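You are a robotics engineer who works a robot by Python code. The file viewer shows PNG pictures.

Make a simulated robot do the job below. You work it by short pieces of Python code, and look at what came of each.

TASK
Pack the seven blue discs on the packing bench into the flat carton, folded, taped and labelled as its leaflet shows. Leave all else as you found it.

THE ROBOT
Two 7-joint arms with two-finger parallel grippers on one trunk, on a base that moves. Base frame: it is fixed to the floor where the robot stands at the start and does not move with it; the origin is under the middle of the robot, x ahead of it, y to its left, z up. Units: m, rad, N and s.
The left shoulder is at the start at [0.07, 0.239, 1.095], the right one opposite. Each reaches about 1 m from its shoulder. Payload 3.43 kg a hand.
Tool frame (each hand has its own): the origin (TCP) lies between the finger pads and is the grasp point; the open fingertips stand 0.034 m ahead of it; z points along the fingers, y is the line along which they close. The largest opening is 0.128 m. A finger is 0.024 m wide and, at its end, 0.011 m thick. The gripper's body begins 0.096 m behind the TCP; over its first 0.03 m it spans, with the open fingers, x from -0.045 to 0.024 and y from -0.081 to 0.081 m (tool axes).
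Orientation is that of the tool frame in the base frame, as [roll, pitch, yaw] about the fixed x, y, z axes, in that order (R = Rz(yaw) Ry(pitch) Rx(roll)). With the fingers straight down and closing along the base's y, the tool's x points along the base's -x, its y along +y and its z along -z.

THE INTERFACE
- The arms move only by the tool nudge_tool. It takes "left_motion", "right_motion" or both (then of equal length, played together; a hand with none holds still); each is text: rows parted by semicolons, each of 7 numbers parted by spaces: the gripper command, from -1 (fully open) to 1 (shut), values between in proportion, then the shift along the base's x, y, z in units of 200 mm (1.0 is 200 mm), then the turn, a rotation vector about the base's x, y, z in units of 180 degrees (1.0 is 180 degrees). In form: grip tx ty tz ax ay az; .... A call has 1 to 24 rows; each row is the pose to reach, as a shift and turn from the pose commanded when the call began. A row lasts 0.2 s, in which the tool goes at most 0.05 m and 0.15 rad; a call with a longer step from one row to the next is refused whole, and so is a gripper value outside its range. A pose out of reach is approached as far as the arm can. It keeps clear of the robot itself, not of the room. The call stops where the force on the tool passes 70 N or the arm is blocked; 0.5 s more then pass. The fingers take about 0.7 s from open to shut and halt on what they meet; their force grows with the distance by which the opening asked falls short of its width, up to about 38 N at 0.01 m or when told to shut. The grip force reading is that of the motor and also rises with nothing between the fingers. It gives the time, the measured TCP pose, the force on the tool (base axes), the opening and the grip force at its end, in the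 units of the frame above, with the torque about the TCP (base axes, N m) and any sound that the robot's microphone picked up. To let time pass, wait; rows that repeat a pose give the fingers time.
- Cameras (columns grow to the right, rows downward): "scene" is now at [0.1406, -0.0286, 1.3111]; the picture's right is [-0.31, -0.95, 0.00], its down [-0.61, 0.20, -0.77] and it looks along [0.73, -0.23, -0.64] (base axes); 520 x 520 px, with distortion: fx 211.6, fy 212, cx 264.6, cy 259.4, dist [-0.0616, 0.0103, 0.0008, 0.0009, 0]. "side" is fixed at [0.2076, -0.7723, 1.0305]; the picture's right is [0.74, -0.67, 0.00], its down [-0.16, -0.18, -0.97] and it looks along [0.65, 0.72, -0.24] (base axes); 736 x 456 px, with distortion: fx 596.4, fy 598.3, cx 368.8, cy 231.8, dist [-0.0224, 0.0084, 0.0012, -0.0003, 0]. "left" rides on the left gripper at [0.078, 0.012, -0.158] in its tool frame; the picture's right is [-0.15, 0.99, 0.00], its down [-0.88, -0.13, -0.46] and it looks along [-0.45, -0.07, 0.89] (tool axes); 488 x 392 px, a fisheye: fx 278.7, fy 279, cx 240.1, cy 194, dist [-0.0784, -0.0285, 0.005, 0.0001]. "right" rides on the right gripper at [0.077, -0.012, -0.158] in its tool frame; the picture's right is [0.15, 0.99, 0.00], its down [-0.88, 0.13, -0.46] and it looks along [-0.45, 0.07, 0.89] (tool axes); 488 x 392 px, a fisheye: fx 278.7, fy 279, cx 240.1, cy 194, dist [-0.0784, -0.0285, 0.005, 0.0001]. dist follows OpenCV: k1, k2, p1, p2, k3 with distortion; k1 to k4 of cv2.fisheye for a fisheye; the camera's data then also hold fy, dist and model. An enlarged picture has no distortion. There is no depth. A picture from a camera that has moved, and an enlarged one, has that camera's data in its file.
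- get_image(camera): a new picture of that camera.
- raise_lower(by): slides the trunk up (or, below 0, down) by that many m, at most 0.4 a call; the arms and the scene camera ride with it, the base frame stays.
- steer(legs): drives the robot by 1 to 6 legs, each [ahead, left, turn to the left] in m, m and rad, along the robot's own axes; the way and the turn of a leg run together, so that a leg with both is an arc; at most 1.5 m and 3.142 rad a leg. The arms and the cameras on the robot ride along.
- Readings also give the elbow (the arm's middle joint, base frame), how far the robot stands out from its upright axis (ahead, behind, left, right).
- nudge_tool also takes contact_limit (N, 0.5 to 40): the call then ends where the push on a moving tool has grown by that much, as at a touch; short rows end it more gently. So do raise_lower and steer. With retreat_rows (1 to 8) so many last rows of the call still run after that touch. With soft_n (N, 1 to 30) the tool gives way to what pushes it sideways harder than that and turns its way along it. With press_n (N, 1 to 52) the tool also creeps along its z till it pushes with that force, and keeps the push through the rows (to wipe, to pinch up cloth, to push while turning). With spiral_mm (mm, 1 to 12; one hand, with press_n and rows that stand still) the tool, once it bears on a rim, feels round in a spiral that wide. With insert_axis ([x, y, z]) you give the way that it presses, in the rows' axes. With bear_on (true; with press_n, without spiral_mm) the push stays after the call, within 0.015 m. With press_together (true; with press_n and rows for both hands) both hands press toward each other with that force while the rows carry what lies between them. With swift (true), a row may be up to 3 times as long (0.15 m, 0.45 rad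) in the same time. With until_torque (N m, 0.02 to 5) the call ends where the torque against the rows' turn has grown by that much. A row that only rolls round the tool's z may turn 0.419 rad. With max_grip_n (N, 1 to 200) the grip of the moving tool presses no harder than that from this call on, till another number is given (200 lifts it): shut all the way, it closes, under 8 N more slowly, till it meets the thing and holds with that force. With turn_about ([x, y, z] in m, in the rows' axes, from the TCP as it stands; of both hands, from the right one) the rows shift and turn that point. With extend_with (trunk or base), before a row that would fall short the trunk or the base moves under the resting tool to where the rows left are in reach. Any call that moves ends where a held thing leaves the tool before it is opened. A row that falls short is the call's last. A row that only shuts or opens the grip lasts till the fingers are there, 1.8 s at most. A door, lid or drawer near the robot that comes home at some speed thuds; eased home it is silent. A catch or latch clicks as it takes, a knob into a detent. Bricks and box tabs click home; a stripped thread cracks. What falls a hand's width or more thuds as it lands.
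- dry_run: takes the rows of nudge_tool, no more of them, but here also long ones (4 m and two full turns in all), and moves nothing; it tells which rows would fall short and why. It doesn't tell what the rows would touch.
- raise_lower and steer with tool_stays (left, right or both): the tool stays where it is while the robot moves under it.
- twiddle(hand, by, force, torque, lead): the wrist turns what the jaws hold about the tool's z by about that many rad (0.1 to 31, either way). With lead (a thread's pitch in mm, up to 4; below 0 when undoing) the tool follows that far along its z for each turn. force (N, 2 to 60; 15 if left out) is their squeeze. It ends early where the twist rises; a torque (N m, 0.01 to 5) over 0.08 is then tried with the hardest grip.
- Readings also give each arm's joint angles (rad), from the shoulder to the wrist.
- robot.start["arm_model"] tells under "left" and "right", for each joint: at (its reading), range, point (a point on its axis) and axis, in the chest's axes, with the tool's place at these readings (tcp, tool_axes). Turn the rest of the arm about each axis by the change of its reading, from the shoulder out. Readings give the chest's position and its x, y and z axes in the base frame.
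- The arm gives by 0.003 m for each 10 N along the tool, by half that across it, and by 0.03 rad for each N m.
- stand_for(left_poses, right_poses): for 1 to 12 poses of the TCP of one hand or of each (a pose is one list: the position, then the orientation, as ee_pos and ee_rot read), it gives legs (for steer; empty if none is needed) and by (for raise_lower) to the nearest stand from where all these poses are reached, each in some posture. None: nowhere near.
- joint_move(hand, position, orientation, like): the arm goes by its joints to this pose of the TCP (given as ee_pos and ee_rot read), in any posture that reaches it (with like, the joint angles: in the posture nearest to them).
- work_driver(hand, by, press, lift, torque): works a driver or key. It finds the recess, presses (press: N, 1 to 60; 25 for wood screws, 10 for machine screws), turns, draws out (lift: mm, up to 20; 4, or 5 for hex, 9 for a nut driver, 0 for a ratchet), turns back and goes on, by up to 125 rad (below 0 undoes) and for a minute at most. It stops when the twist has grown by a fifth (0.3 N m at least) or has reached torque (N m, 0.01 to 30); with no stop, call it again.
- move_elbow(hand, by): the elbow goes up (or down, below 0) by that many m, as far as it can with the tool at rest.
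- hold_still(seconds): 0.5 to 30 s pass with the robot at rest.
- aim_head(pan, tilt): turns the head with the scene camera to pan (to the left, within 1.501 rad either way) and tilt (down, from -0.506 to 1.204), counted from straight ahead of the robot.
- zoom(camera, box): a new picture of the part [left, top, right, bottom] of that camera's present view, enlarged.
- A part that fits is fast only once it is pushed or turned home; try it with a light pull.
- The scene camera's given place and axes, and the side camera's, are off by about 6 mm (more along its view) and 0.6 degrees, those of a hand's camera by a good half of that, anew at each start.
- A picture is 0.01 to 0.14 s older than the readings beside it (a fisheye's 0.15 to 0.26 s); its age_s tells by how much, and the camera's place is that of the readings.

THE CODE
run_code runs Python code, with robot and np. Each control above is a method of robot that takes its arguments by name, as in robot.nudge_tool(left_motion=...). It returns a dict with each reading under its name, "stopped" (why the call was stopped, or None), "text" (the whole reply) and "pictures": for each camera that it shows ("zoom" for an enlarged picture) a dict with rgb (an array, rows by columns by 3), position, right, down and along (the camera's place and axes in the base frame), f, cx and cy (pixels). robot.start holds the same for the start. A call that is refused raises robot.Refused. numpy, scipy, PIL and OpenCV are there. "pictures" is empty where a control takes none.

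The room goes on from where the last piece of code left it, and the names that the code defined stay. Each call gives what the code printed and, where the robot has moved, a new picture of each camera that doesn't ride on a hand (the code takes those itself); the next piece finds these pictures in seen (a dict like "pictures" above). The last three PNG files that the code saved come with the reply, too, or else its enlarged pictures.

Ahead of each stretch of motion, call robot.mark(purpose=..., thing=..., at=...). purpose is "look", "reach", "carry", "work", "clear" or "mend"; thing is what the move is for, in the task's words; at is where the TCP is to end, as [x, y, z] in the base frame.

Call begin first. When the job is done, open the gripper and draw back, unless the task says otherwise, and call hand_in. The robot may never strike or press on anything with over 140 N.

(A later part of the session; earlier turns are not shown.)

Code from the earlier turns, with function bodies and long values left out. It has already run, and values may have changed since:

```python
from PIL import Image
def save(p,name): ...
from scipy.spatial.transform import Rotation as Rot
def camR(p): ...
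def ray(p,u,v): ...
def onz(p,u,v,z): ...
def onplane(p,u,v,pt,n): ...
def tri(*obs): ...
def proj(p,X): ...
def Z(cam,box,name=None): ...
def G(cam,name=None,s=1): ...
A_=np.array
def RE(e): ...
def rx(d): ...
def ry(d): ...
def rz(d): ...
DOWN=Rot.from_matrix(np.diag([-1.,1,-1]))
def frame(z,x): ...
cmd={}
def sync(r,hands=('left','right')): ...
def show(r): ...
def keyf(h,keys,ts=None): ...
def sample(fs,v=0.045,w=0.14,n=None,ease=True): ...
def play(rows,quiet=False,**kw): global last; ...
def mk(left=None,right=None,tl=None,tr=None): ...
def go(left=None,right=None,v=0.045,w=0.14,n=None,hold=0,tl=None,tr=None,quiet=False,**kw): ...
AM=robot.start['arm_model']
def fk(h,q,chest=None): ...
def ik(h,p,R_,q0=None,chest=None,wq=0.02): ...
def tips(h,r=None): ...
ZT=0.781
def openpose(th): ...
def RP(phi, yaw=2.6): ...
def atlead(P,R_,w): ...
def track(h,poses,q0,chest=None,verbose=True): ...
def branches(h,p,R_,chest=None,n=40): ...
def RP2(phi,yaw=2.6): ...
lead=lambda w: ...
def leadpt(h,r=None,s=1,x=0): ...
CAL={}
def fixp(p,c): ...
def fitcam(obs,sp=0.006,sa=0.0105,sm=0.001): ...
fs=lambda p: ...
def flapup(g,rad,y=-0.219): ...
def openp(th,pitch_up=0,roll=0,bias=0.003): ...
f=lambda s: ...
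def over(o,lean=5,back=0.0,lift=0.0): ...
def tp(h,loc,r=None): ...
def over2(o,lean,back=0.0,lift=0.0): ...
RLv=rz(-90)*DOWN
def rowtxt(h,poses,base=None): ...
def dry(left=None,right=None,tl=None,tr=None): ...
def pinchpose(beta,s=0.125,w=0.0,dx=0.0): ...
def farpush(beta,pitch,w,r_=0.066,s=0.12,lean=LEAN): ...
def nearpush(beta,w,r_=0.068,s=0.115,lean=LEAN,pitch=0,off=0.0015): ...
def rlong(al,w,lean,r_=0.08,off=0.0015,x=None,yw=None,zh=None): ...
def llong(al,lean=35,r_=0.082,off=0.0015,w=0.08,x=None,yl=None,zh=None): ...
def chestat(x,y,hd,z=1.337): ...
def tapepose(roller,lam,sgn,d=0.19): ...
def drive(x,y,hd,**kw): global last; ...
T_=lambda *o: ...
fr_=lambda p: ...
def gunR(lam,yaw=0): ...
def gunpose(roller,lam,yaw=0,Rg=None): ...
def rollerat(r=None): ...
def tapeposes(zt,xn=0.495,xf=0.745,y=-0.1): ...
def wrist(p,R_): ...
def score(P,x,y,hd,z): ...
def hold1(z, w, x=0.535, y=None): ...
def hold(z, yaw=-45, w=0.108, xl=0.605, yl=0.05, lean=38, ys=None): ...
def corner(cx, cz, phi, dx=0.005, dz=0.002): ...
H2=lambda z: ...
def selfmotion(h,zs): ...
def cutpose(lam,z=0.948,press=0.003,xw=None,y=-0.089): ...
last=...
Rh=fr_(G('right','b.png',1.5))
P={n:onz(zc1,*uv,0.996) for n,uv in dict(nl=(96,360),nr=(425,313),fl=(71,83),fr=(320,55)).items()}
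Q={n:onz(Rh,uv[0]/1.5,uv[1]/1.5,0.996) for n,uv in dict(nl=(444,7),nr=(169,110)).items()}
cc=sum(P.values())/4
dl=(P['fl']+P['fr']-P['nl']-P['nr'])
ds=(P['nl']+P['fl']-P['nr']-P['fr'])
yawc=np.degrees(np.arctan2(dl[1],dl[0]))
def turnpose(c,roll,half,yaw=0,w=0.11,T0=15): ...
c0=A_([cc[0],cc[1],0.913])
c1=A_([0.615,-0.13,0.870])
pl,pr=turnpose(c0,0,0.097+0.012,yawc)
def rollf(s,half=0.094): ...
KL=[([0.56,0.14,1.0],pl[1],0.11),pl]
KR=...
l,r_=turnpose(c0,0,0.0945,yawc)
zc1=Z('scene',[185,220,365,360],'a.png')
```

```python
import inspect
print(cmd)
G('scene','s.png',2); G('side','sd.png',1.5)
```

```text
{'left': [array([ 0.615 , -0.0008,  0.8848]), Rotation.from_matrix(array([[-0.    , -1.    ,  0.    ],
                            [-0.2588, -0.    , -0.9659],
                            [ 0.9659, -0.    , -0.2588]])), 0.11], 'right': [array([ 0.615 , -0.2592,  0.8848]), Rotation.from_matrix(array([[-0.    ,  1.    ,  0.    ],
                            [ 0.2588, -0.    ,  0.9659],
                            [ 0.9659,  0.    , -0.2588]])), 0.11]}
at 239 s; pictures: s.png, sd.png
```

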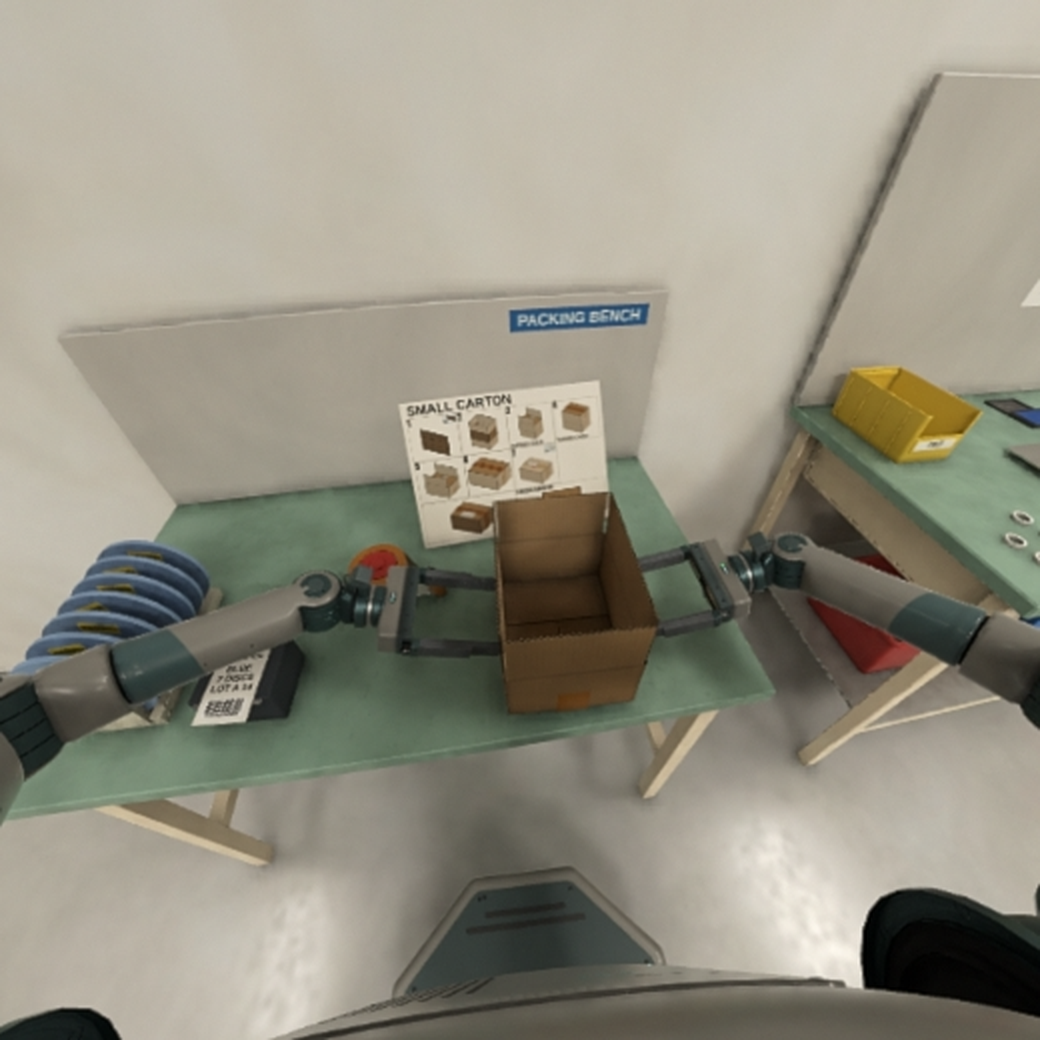

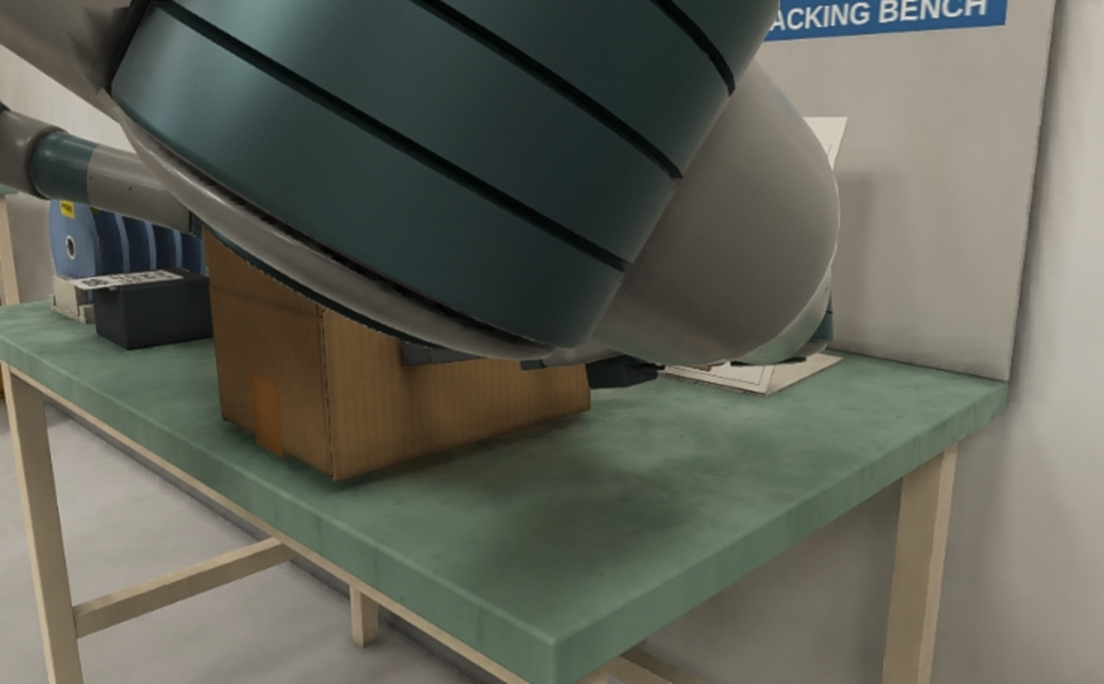

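```python
Z('scene',[195,185,310,280],'lf.png')
Z('scene',[0,255,160,385],'dd.png')
Z('side',[0,110,160,250],'ds.png')
print(last['text'])
```

```text
time_s: 239.3
left_ee_pos: [0.6156, 0.0029, 0.8821]
left_ee_rot: [-3.14, -1.309, -1.578]
left_force: [-1.0, 11.8, -0.6]
left_torque: [-0.05, 0.0, -0.28]
left_opening: 0.1102
left_grip_force: 0.0
left_joint angles: [0.871, 0.775, -1.37, 1.733, 2.45, -0.593, 1.573]
left_elbow: [0.4055, 0.484, 1.033]
right_ee_pos: [0.6157, -0.2655, 0.8856]
right_ee_rot: [-3.135, -1.31, 1.555]
right_force: [1.6, -11.8, -0.6]
right_torque: [0.04, 0.02, -0.11]
right_opening: 0.1103
right_grip_force: 0.1
right_joint angles: [0.642, 1.012, -1.016, 1.583, 2.529, -1.026, 1.422]
right_elbow: [0.312, -0.6203, 1.0461]
left joints allow a turn about the tool's z of: [4.887, -1.745]
right joints allow a turn about the tool's z of: [1.745, -4.712]
trunk travel left (down, up): [-0.72, 0.22]
robot x, y, heading: [0.0818, -0.0351, -0.002]
stands out: [0.608, 0.299, 0.595, 0.67]
chest position: [0.0849, -0.0338, 1.2385]
chest axes: [[1.0, -0.0003, -0.0036], [0.0003, 1.0, 0.0006], [0.0036, -0.0006, 1.0]]
head pan, tilt: [-0.098, 0.75]
at 239 s; pictures: lf.png, dd.png, ds.png
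```

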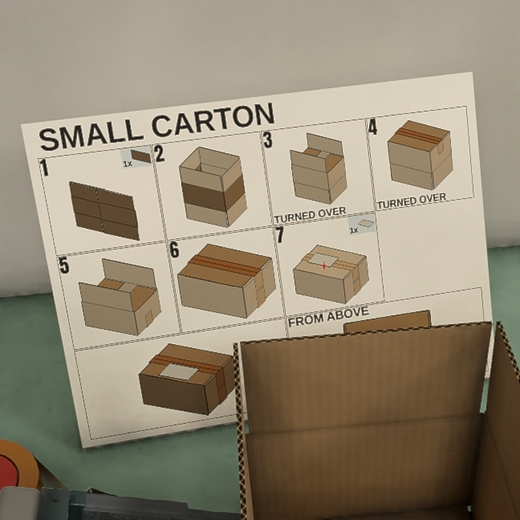

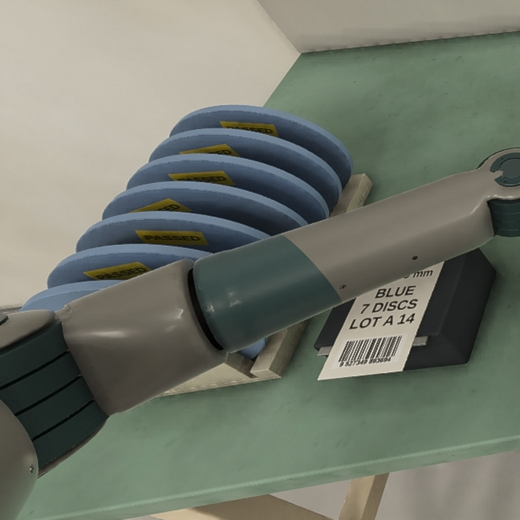

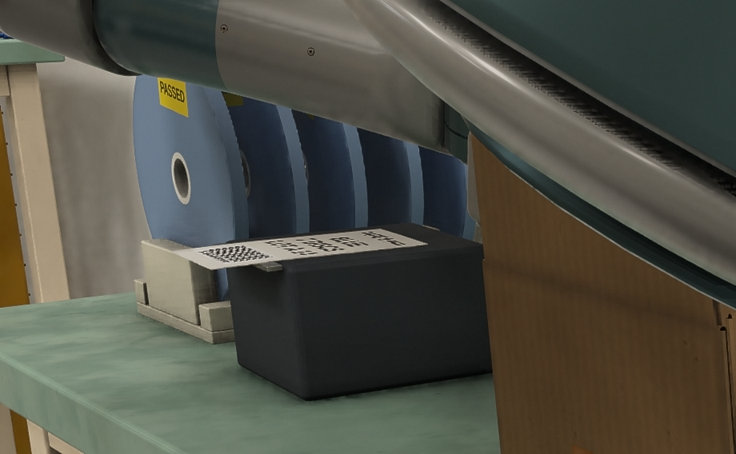

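```python
pz=fs(Z('side',[20,135,110,225],'dh.png'))
print({k:v for k,v in pz.items() if k!='rgb'}, pz['rgb'].shape)
print(A_(AM['left']['range']).T)
RG=ry(-90)*RLv
print(RG.as_matrix().round(2))
q0=last['left_joint angles']
Rl=cmd['left'][1]
from scipy.spatial.transform import Slerp
def sl(a,b,t): return Slerp([0,1],Rot.concatenate([a,b]))([t])[0]
for ch in [(0.082,-0.035,0,1.2385),(0.0,0.08,0,1.2385),(0.02,0.08,0,1.15)]:
    print(ch)
    P=[([0.61,0.05,0.92],Rl),([0.56,0.2,1.0],sl(Rl,RG,0.3)),([0.48,0.4,1.0],sl(Rl,RG,0.65)),([0.44,0.575,0.92],RG),([0.51,0.575,0.92],RG),([0.726,0.59,0.92],RG),([0.726,0.59,1.02],RG),([0.68,0.35,1.07],sl(RG,RLv,0.3)),([0.65,0.1,1.07],sl(RG,RLv,0.7)),([0.635,-0.14,1.06],rz(-15)*RLv),([0.635,-0.14,0.82],rz(-15)*RLv)]
    track('left',P,q0,chestat(*ch))
```

```text
{'position': array([ 0.2095, -0.7705,  1.0297]), 'right': array([ 0.7413, -0.6713,  0.0068]), 'down': array([-0.1527, -0.1784, -0.972 ]), 'along': array([ 0.6536,  0.7194, -0.2348]), 'f': 2992.7, 'cx': 1900.7, 'cy': 489.1, 'age_s': 0.05} (454, 736, 3)
[[-1.1519 -0.4014 -2.5656  0.0349 -2.8623 -2.0071 -3.002 ]
 [ 2.9671  2.5656  2.5656  2.5133  2.8623  2.0071  3.002 ]]
[[ 0.  0.  1.]
 [ 1.  0.  0.]
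 [-0.  1. -0.]]
(0.082, -0.035, 0, 1.2385)
    [ 0.89  0.89 -1.34  1.8   2.49 -0.65  1.59] err 0.000 elb [0.39 0.52 1.06]
    [-0.01  1.11 -0.4   2.04  2.86 -0.61  1.64] err 0.000 elb [0.18 0.58 1.03]
    [-0.76  0.69  0.52  2.07  2.86 -0.66  2.17] err 0.000 elb [-0.05  0.49  0.99]
    [-0.87  0.56  0.68  1.94  2.86 -0.35  2.68] err 0.000 elb [-0.1   0.45  0.99]
    [-0.73  0.66  0.58  1.9   2.86 -0.23  2.69] err 0.000 elb [-0.05  0.48  0.98]
    [-0.09  0.85  0.1   1.52  2.83 -0.12  2.73] err 0.000 elb [0.16 0.53 0.96]
    [-0.16  1.06  0.12  1.7   2.86  0.06  2.92] err 0.000 elb [0.15 0.58 1.03]
    [ 0.4   1.26 -0.82  2.41  2.86  1.07  3.  ] err 0.954 elb [0.23 0.61 1.11]
    [ 0.49 -0.4  -0.08  2.24  2.62  2.01  1.33] err 0.913 elb [0.37 0.04 0.91]
    [ 0.56 -0.4  -0.53  1.76  2.86  2.01  1.78] err 1.857 elb [0.38 0.02 0.93]
    [ 0.41 -0.4  -0.46  1.55  2.86  2.01  1.76] err 0.500 elb [0.33 0.02 0.89]
(0.0, 0.08, 0, 1.2385)
    [ 1.01  0.58 -1.4   1.53  2.45 -0.62  1.67] err 0.000 elb [0.39 0.53 1.05]
    [ 0.5   0.92 -0.89  1.96  2.82 -0.37  1.68] err 0.000 elb [0.22 0.65 1.  ]
    [-0.46  0.75  0.11  2.19  2.86 -0.28  2.03] err 0.000 elb [-0.04  0.61  0.95]
    [-0.69  0.56  0.4   2.15  2.86  0.01  2.52] err 0.000 elb [-0.13  0.56  0.94]
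    [-0.5   0.64  0.28  2.06  2.86  0.1   2.54] err 0.000 elb [-0.06  0.58  0.93]
    [ 0.15  0.72 -0.14  1.56  2.86  0.11  2.58] err 0.000 elb [0.15 0.6  0.92]
    [ 0.25  0.97 -0.3   1.75  2.86  0.33  2.83] err 0.000 elb [0.16 0.67 1.  ]
    [ 0.85  0.92 -1.22  2.24  2.86  1.29  3.  ] err 1.020 elb [0.29 0.64 1.06]
    [ 0.71 -0.4  -0.22  1.83  2.75  2.01  1.68] err 0.554 elb [0.35 0.15 0.96]
    [ 0.71 -0.4  -0.63  1.58  2.86  2.01  1.89] err 2.038 elb [0.34 0.13 0.96]
    [ 0.5  -0.4  -0.61  1.36  2.86  1.78  1.94] err 1.372 elb [0.28 0.14 0.91]
(0.02, 0.08, 0, 1.15)
    [ 1.18  0.66 -1.47  1.74  2.43 -0.52  1.87] err 0.000 elb [0.42 0.56 1.02]
    [ 0.64  1.03 -0.92  2.15  2.76 -0.22  1.9 ] err 0.000 elb [0.25 0.67 0.97]
    [-0.55  0.87  0.27  2.4   2.86 -0.1   2.2 ] err 0.000 elb [-0.02  0.65  0.9 ]
    [-0.85  0.68  0.56  2.36  2.86  0.18  2.7 ] err 0.000 elb [-0.13  0.6   0.92]
    [-0.64  0.81  0.41  2.27  2.86  0.29  2.72] err 0.000 elb [-0.06  0.64  0.9 ]
    [ 0.15  0.95 -0.21  1.79  2.86  0.32  2.8 ] err 0.000 elb [0.16 0.66 0.9 ]
    [ 0.32  1.17 -0.39  1.91  2.86  0.47  3.  ] err 0.126 elb [0.17 0.71 0.99]
    [ 0.97  0.95 -1.26  2.37  2.86  1.41  3.  ] err 1.356 elb [0.32 0.65 1.  ]
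    [ 0.8  -0.4  -0.24  1.87  2.76  2.01  1.69] err 1.083 elb [0.39 0.15 0.9 ]
    [ 0.78 -0.4  -0.65  1.64  2.86  2.01  1.9 ] err 2.437 elb [0.38 0.13 0.9 ]
    [ 0.54 -0.4  -0.65  1.54  2.86  1.99  1.92] err 1.499 elb [0.31 0.13 0.83]
at 239 s; pictures: dh.png
```

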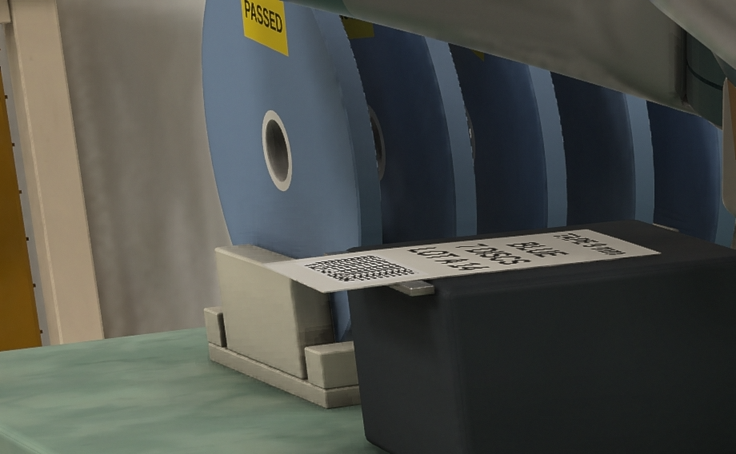

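```python
pz2=fs(Z('side',[35,150,75,180],'dh2.png'))
im=Image.fromarray(pz['rgb'][90:210,220:340]).resize((840,840),Image.BICUBIC);im.save('dh3.png')
n_=rz(2).apply([1,0,0]);P0=[0.535,0.575,0.87]
for nm,(u,v) in dict(htop=(273,119),hbot=(283,182),hl=(267,150),hr=(289,150),rtop=(272,110),rbot=(284,191),dl=(202,60),dr=(361,240),plate_tl=(216,248),plate_tr=(293,279),plate_br=(303,378)).items():
    print(nm,onplane(pz,u,v,P0,n_))
print(onplane(pz,361,230,[0,0.487,0],[0,1,0]),onplane(pz,382,230,[0,0.487,0],[0,1,0]))
pl=G('left','l.png',1.5)
```

```text
htop [0.5353 0.5677 0.8867]
hbot [0.5354 0.5646 0.8614]
hl [0.5348 0.5806 0.8729]
hr [0.5358 0.5517 0.8756]
rtop [0.5353 0.5676 0.8903]
rbot [0.5354 0.5647 0.8577]
dl [0.5322 0.6556 0.904 ]
dr [0.5385 0.4757 0.848 ]
plate_tl [0.5317 0.6698 0.822 ]
plate_tr [0.5353 0.5668 0.8214]
plate_br [0.5352 0.5694 0.7797]
[0.5419 0.487  0.8503] [0.5494 0.487  0.8495]
at 239 s; pictures: dh2.png, dh3.png, l.png
```

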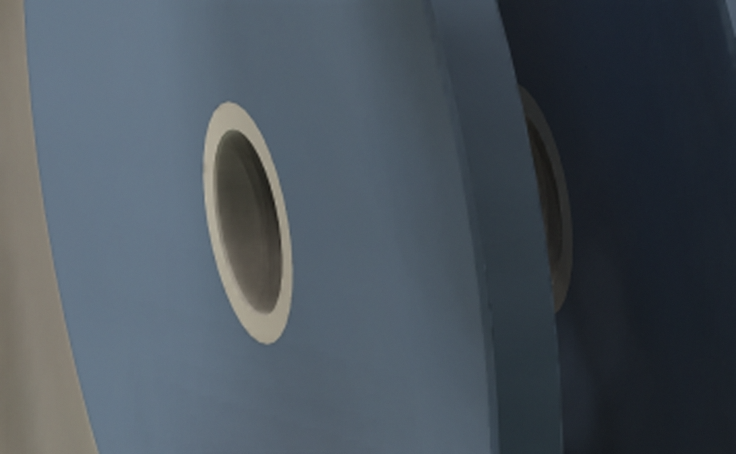

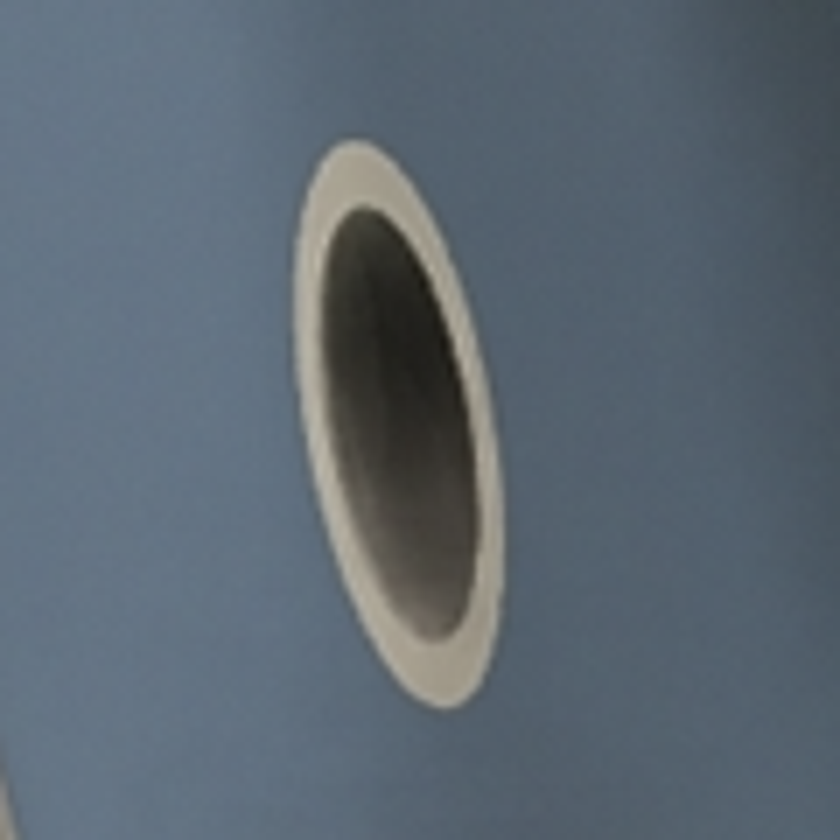

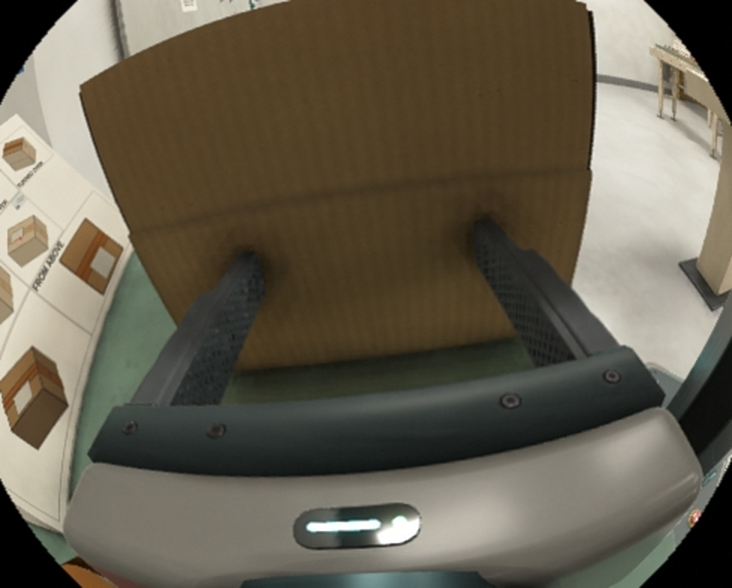

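```python
Z('left',[110,140,220,250],'f1.png');Z('left',[280,120,390,230],'f2.png');Z('scene',[195,275,265,345],'f3.png')
```

```text
at 239 s; pictures: f1.png, f2.png, f3.png
```

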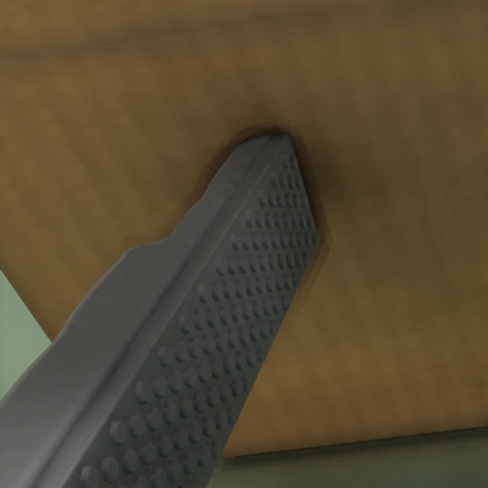

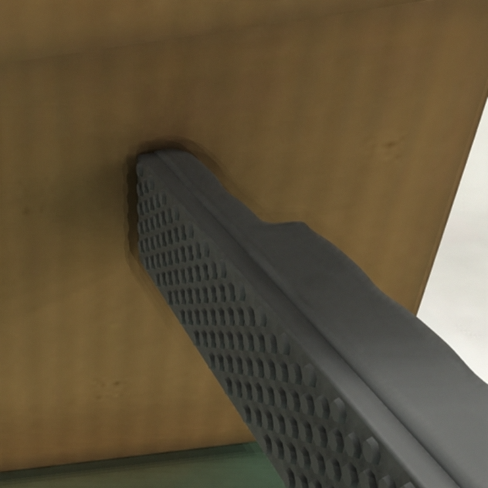

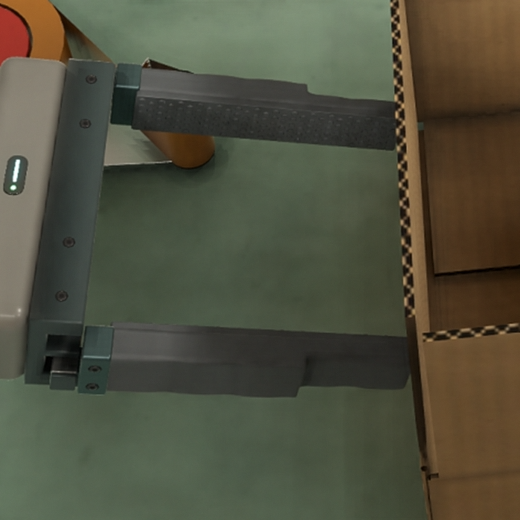

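```python
pa=Z('scene',[140,270,220,335],'h1.png');pb=Z('scene',[335,255,415,320],'h2.png')
from PIL import ImageDraw
for p,h,nm in[(pa,'left','h1.png'),(pb,'right','h2.png')]:
    im=Image.fromarray(p['rgb']).resize((1040,int(1040*p['rgb'].shape[0]/p['rgb'].shape[1])));d=ImageDraw.Draw(im);k=1040/p['rgb'].shape[1]
    for loc,c in [([0.078,0.012 if h=='left' else -0.012,-0.158],'red'),([0.024,0.081,-0.096],'yellow'),([0.024,-0.081,-0.096],'yellow'),([0.024,0.081,-0.146],'cyan'),([0.024,-0.081,-0.146],'cyan'),([0,0,-0.236],'lime')]:
        u,v=proj(p,tp(h,loc))[0]*k;d.ellipse([u-4,v-4,u+4,v+4],outline=c,width=2)
    im.save(nm)
q0=last['left_joint angles']
RP_=ry(-10)*RLv
for ch in [(0.082,-0.035,0,1.2385),(0.11,0.05,0,1.38),(0.11,0.05,0,1.30)]:
    print(ch)
    P=[([0.61,0.05,0.92],Rl),([0.58,0.15,1.0],sl(Rl,RLv,0.4)),([0.56,0.35,1.05],sl(Rl,RLv,0.8)),([0.54,0.575,1.03],RLv),([0.54,0.575,0.96],RLv),([0.756,0.59,0.96],RLv),([0.756,0.59,1.04],RLv),([0.72,0.35,1.12],RLv),([0.70,0.1,1.17],RP_),([0.69,-0.13,1.19],RP_),([0.70,-0.13,0.96],RP_),([0.61,-0.13,0.83],RP_)]
    track('left',P,q0,chestat(*ch))
```

```text
(0.082, -0.035, 0, 1.2385)
    [ 0.89  0.89 -1.34  1.8   2.49 -0.65  1.59] err 0.000 elb [0.39 0.52 1.06]
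    [ 1.19  0.83 -1.29  1.6   2.35 -1.58  0.82] err 0.000 elb [0.44 0.5  1.13]
    [ 1.38  1.08 -1.23  1.84  1.87 -1.96 -0.23] err 0.000 elb [0.38 0.57 1.21]
    [ 1.34  1.51 -1.25  1.78  1.58 -1.66 -1.31] err 0.000 elb [0.21 0.63 1.24]
    [ 1.24  1.51 -1.34  1.78  1.53 -1.48 -1.31] err 0.000 elb [0.21 0.63 1.23]
    [ 1.41  0.96 -1.37  0.91  1.46 -1.57 -1.63] err 0.000 elb [0.42 0.54 1.2 ]
    [ 1.54  0.96 -1.37  0.91  1.45 -1.7  -1.63] err 0.000 elb [0.42 0.54 1.24]
    [ 1.62  0.9  -1.34  1.54  1.6  -1.85 -0.92] err 0.000 elb [0.44 0.52 1.26]
    [ 1.7   0.53 -1.32  1.76  1.58 -1.81 -0.35] err 0.000 elb [0.53 0.4  1.3 ]
    [ 1.77  0.03 -1.35  1.41  1.57 -1.79 -0.19] err 0.000 elb [0.57 0.19 1.33]
    [ 1.47  0.06 -1.56  1.49  1.3  -1.55 -0.14] err 0.000 elb [0.58 0.2  1.2 ]
    [ 1.27  0.07 -1.69  1.68  1.08 -1.48  0.09] err 0.000 elb [0.56 0.2  1.11]
(0.11, 0.05, 0, 1.38)
    [ 0.68  0.65 -1.35  1.59  2.43 -0.57  1.39] err 0.000 elb [0.41 0.52 1.11]
    [ 1.02  0.68 -1.41  1.55  2.2  -1.35  0.73] err 0.000 elb [0.49 0.53 1.2 ]
    [ 1.24  0.99 -1.44  1.97  1.7  -1.63 -0.1 ] err 0.000 elb [0.43 0.63 1.3 ]
    [ 1.18  1.48 -1.48  2.    1.41 -1.31 -1.03] err 0.000 elb [0.25 0.71 1.36]
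    [ 1.08  1.43 -1.55  1.93  1.33 -1.16 -1.01] err 0.000 elb [0.26 0.71 1.34]
    [ 1.21  0.97 -1.49  1.17  1.47 -1.3  -1.36] err 0.000 elb [0.43 0.63 1.29]
    [ 1.33  1.02 -1.47  1.27  1.48 -1.44 -1.33] err 0.000 elb [0.42 0.64 1.32]
    [ 1.45  0.85 -1.46  1.75  1.5  -1.61 -0.68] err 0.000 elb [0.48 0.59 1.35]
    [ 1.52  0.4  -1.45  1.86  1.39 -1.66 -0.14] err 0.000 elb [0.59 0.43 1.37]
    [ 1.57 -0.13 -1.46  1.39  1.38 -1.67 -0.07] err 0.000 elb [0.6  0.2  1.39]
    [ 1.27 -0.15 -1.69  1.23  1.14 -1.39 -0.12] err 0.000 elb [0.58 0.19 1.25]
    [ 1.06 -0.16 -1.83  1.28  0.94 -1.29  0.05] err 0.000 elb [0.54 0.19 1.17]
(0.11, 0.05, 0, 1.3)
    [ 0.83  0.73 -1.43  1.78  2.4  -0.47  1.58] err 0.000 elb [0.44 0.55 1.07]
    [ 1.14  0.72 -1.41  1.67  2.28 -1.36  0.85] err 0.000 elb [0.49 0.55 1.16]
    [ 1.36  1.   -1.38  2.01  1.84 -1.75 -0.03] err 0.000 elb [0.43 0.63 1.25]
    [ 1.32  1.52 -1.41  2.05  1.52 -1.5  -1.04] err 0.000 elb [0.23 0.72 1.29]
    [ 1.21  1.49 -1.49  2.01  1.42 -1.34 -1.03] err 0.000 elb [0.24 0.71 1.28]
    [ 1.33  1.02 -1.47  1.27  1.48 -1.44 -1.33] err 0.000 elb [0.42 0.64 1.24]
    [ 1.45  1.04 -1.44  1.3   1.5  -1.58 -1.31] err 0.000 elb [0.42 0.64 1.27]
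    [ 1.57  0.85 -1.42  1.74  1.6  -1.72 -0.67] err 0.000 elb [0.49 0.59 1.31]
    [ 1.66  0.39 -1.41  1.82  1.53 -1.71 -0.15] err 0.000 elb [0.59 0.42 1.34]
    [ 1.72 -0.14 -1.43  1.34  1.52 -1.71 -0.09] err 0.000 elb [0.59 0.2  1.37]
    [ 1.41 -0.14 -1.66  1.32  1.26 -1.45 -0.08] err 0.000 elb [0.59 0.2  1.23]
    [ 1.21 -0.14 -1.81  1.44  1.06 -1.37  0.13] err 0.000 elb [0.57 0.2  1.15]
at 239 s; pictures: h1.png, h2.png
```

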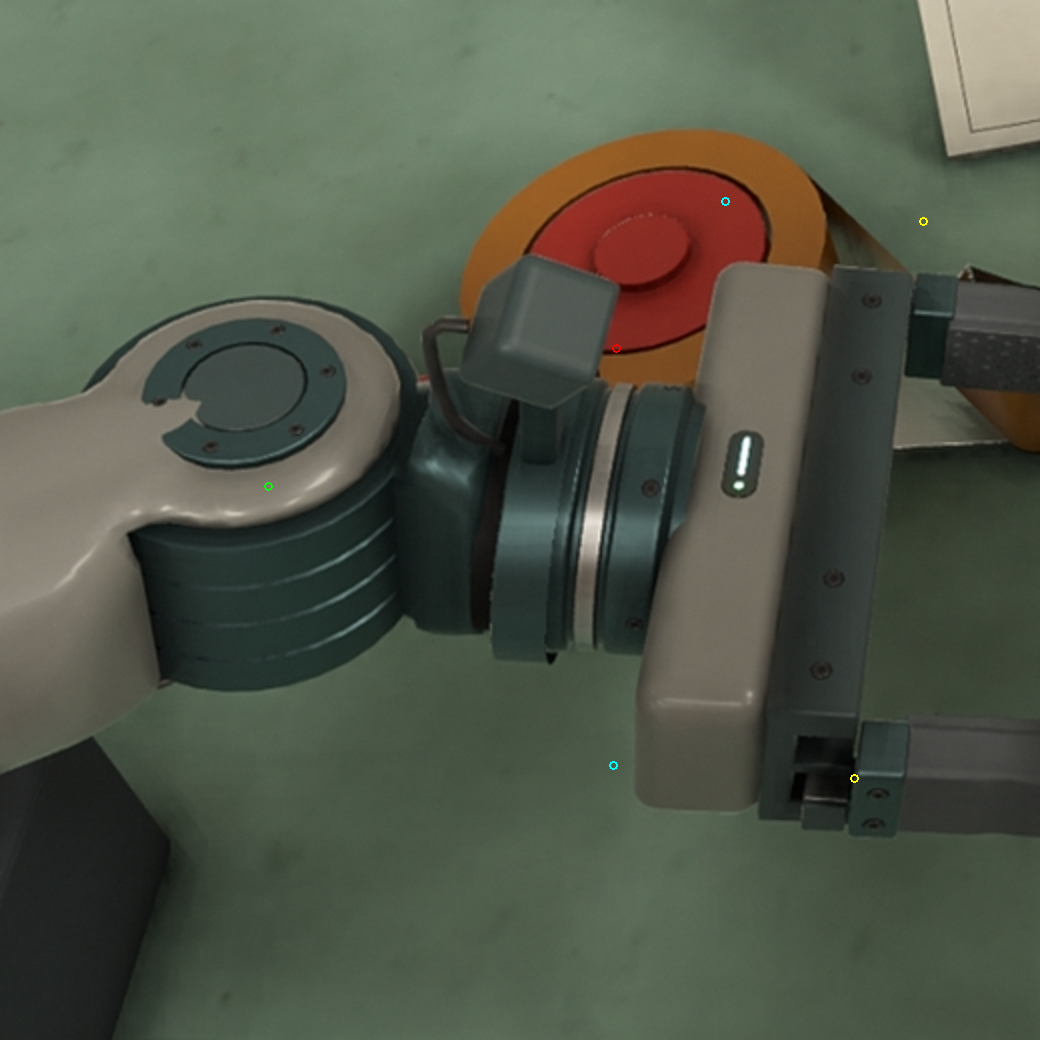

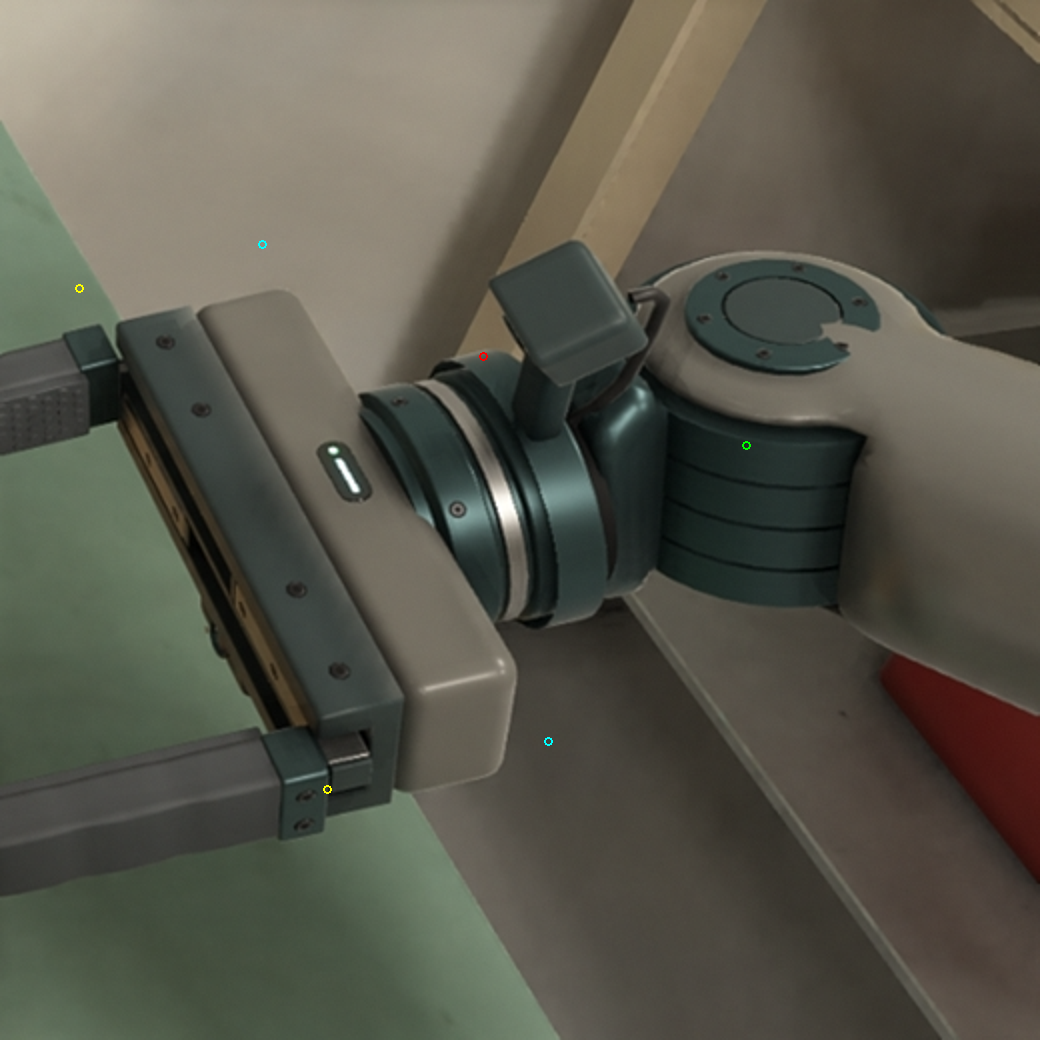

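```python
robot.mark(purpose='carry',thing='carton',at=[0.615,-0.001,0.877])
a=turnpose([0.615,-0.13,0.868],180,0.0935,0)
r=go(left=[a[0]],right=[a[1]],n=2,hold=1)
robot.mark(purpose='clear',thing='carton',at=[0.615,0.03,0.98])
b=turnpose([0.615,-0.13,0.868],180,0.104,0);c=turnpose([0.615,-0.13,0.875],180,0.128,0)
r=go(left=[b[0],c[0]],right=[b[1],c[1]],v=0.015,quiet=True)
r=robot.raise_lower(by=0.10);last=r;sync(r);show(r)
```

```text
t 240.1 stopped: None
  left p [0.6168 0.0024 0.8751] rot [ 3.14  -1.313 -1.575] F [-0.7 10.8  2.6] T [-0.12  0.07 -0.28] open 0.1102 gf 0.1 
     q [ 0.853  0.768 -1.361  1.717  2.454 -0.602  1.555] elb [0.4029 0.4815 1.0278]
  right p [ 0.615  -0.2658  0.878 ] rot [-3.132 -1.308  1.554] F [  1.9 -10.9   0. ] T [ 0.02  0.1  -0.14] open 0.1103 gf 0.0 
     q [ 0.635  1.    -1.018  1.564  2.525 -1.031  1.408] elb [ 0.3118 -0.6167  1.0442]
  >> left joints allow a turn about the tool's z of: [4.887, -1.745]
  >> right joints allow a turn about the tool's z of: [1.745, -4.712]
t 243.3 stopped: None
  left p [0.6155 0.0327 0.9817] rot [ 3.14  -1.313 -1.567] F [0.4 0.3 0.1] T [0.01 0.   0.01] open 0.1102 gf 0.0 
     q [ 0.853  0.827 -1.351  1.73   2.499 -0.637  1.518] elb [0.3906 0.5033 1.1374]
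  right p [ 0.6144 -0.2958  0.982 ] rot [-3.136 -1.311  1.568] F [-0.1  0.3  0. ] T [-0.01 -0.02 -0.02] open 0.1103 gf 0.1 
     q [ 0.642  1.037 -1.014  1.527  2.564 -1.1    1.372] elb [ 0.3097 -0.6269  1.1586]
at 243 s; pictures: scene, side
```

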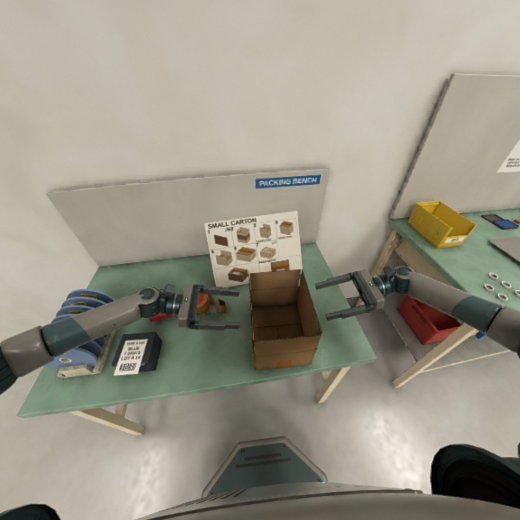

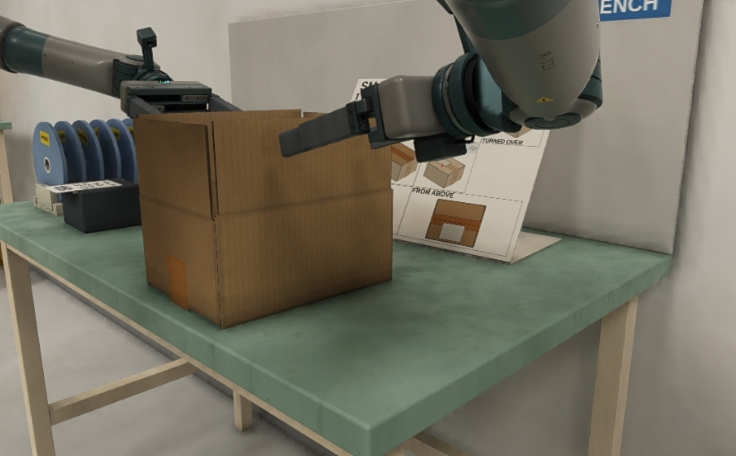

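```python
pl=G('left','l.png',2);pr=fr_(G('right','r.png',2));ps=Z('scene',[235,262,345,372],'s.png');print(ps['rgb'].shape, list(CAL))
```

```text
(520, 520, 3) ['side', 'right']
at 243 s; pictures: l.png, r.png, s.png
```

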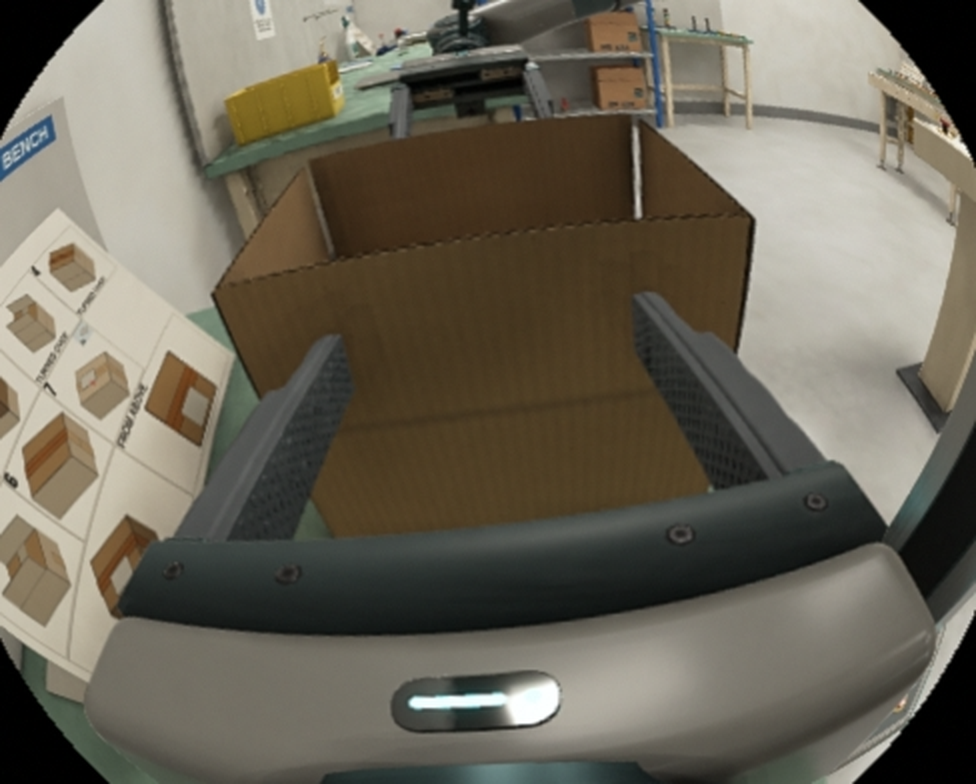

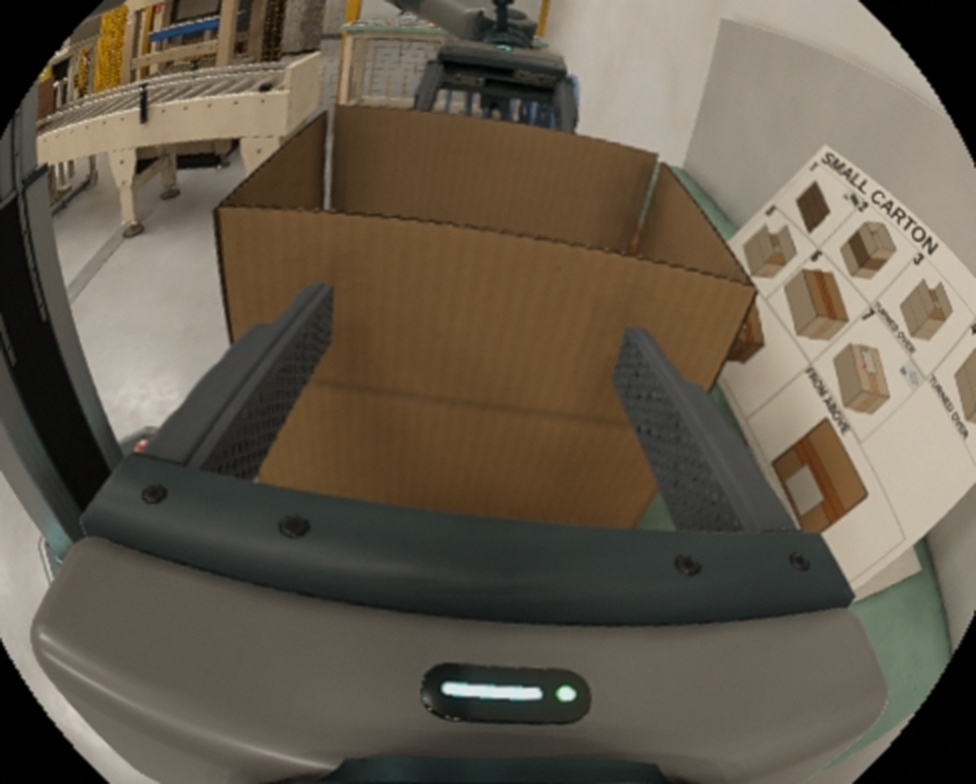

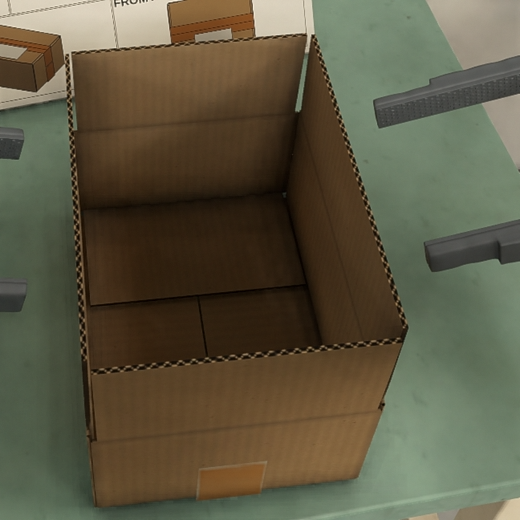

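```python
obs={'Lnear':[(pl,751/2,214/2),(pr,336/2,105/2),(ps,87,360)],
'Lfar':[(pl,215/2,290/2),(pr,657/2,153/2),(ps,69,54)],
'Rnear':[(pl,631/2,115/2),(pr,217/2,208/2),(ps,406,327)],
'Rfar':[(pl,310/2,160/2),(pr,756/2,287/2),(ps,313,35)]}
for k,o in obs.items():
    print(k,tri(*o),tri(*o[:2])[0],tri(o[0],o[2])[0],tri(o[1],o[2])[0])
for nm,uv,z in[('farflapL',(74,53),0.994),('farflapR',(305,36),0.994),('nearflapL',(93,372),0.994),('nearflapR',(402,340),0.994),('floor far L',(84,209),0.787),('floor far R',(286,193),0.787),('flap edge L',(92,304),0.787),('flap edge R',(303,284),0.787),('bot near L',(97,506),0.781),('bot near R',(358,478),0.781)]:
    print(nm,onz(ps,*uv,z))
print([ (tp(h,[0.012,s*0.055,0.034]), proj(ps,tp(h,[0.012,s*0.055,0.034]))) for h in('left','right') for s in(1,-1)])
```

```text
Lnear (array([ 0.4942, -0.0354,  0.9979]), [0.0029, 0.0026, 0.0024]) [ 0.4947 -0.0303  0.9983] [ 0.4925 -0.0365  0.9974] [ 0.4958 -0.0371  0.9982]
Lfar (array([ 0.7363, -0.0371,  0.9985]), [0.003, 0.0015, 0.0028]) [ 0.7351 -0.0346  0.9978] [ 0.7387 -0.0387  0.9961] [ 0.7358 -0.0383  1.0008]
Rnear (array([ 0.495 , -0.2276,  0.9962]), [0.0039, 0.0023, 0.0032]) [ 0.4939 -0.2215  0.995 ] [ 0.4946 -0.2299  0.9942] [ 0.4965 -0.2294  0.9987]
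Rfar (array([ 0.737 , -0.2282,  0.9977]), [0.0046, 0.0014, 0.0037]) [ 0.7358 -0.2266  0.9964] [ 0.7383 -0.23    0.9958] [ 0.7374 -0.2285  1.0004]
farflapL [ 0.7445 -0.0423  0.994 ]
farflapR [ 0.745  -0.2247  0.994 ]
nearflapL [ 0.4884 -0.0408  0.994 ]
nearflapR [ 0.4899 -0.2267  0.994 ]
floor far L [ 0.7422 -0.0418  0.787 ]
floor far R [ 0.7413 -0.2302  0.787 ]
flap edge L [ 0.6467 -0.0432  0.787 ]
flap edge R [ 0.6476 -0.2254  0.787 ]
bot near L [ 0.4885 -0.0368  0.781 ]
bot near R [ 0.4889 -0.2326  0.781 ]
[(array([ 0.5606, -0.0034,  0.9847]), array([[ 28.272 , 275.7923]])), (array([ 0.6706, -0.0031,  0.9846]), array([[ 25.5957, 140.1244]])), (array([ 0.6693, -0.2597,  0.9848]), array([[372.4864, 114.3097]])), (array([ 0.5593, -0.26  ,  0.9849]), array([[418.0247, 243.0697]]))]
at 243 s; pictures: none, as the robot has not moved
```

```python
BX,BY=0.6155,-0.1315
Rl=cmd['left'][1];Rr=cmd['right'][1]
RD=rz(2)*RLv
RS=rx(35)*DOWN
L=[([0.59,0.14,1.02],sl(Rl,RD,0.3),0.09),([0.55,0.38,1.05],sl(Rl,RD,0.75),0.05),([0.538,0.572,1.035],RD,0.026)]
Rk=[([0.605,-0.335,1.02],sl(Rr,RS,0.35),0.1),([0.60,-0.36,1.05],RS,0.08)]
ok=dry(left=L,right=Rk)
if ok:
    robot.mark(purpose='reach',thing='first blue disc',at=[0.538,0.572,1.035])
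    r=go(left=L,right=Rk)
    pl=G('left','l.png',2);ps=Z('scene',[20,275,140,395],'s.png');pz=fs(Z('side',[10,90,160,220],'sd.png'))
```

```text
24 rows: every row is in reach
t 250.0 stopped: None
  left p [0.5392 0.5729 1.0349] rot [-3.138  0.005  1.605] F [-0.2  0.3 -0.2] T [ 0.    0.01 -0.02] open 0.026 gf 0.0 
     q [ 0.988  1.504 -1.14   1.784  1.506 -1.429 -1.262] elb [0.2062 0.6308 1.3226]
  right p [ 0.5996 -0.3577  1.0515] rot [2.525 0.001 3.14 ] F [-0.1  0.1  0.3] T [-0.04 -0.01 -0.03] open 0.0798 gf 0.1 
     q [ 0.845  1.185 -0.904  1.88   1.843 -1.285  0.538] elb [ 0.3007 -0.6579  1.234 ]
  >> left joints allow a turn about the tool's z of: [1.745, -4.189]
  >> right joints allow a turn about the tool's z of: [2.443, -3.491]
at 250 s; pictures: scene, side, l.png, s.png, sd.png
```

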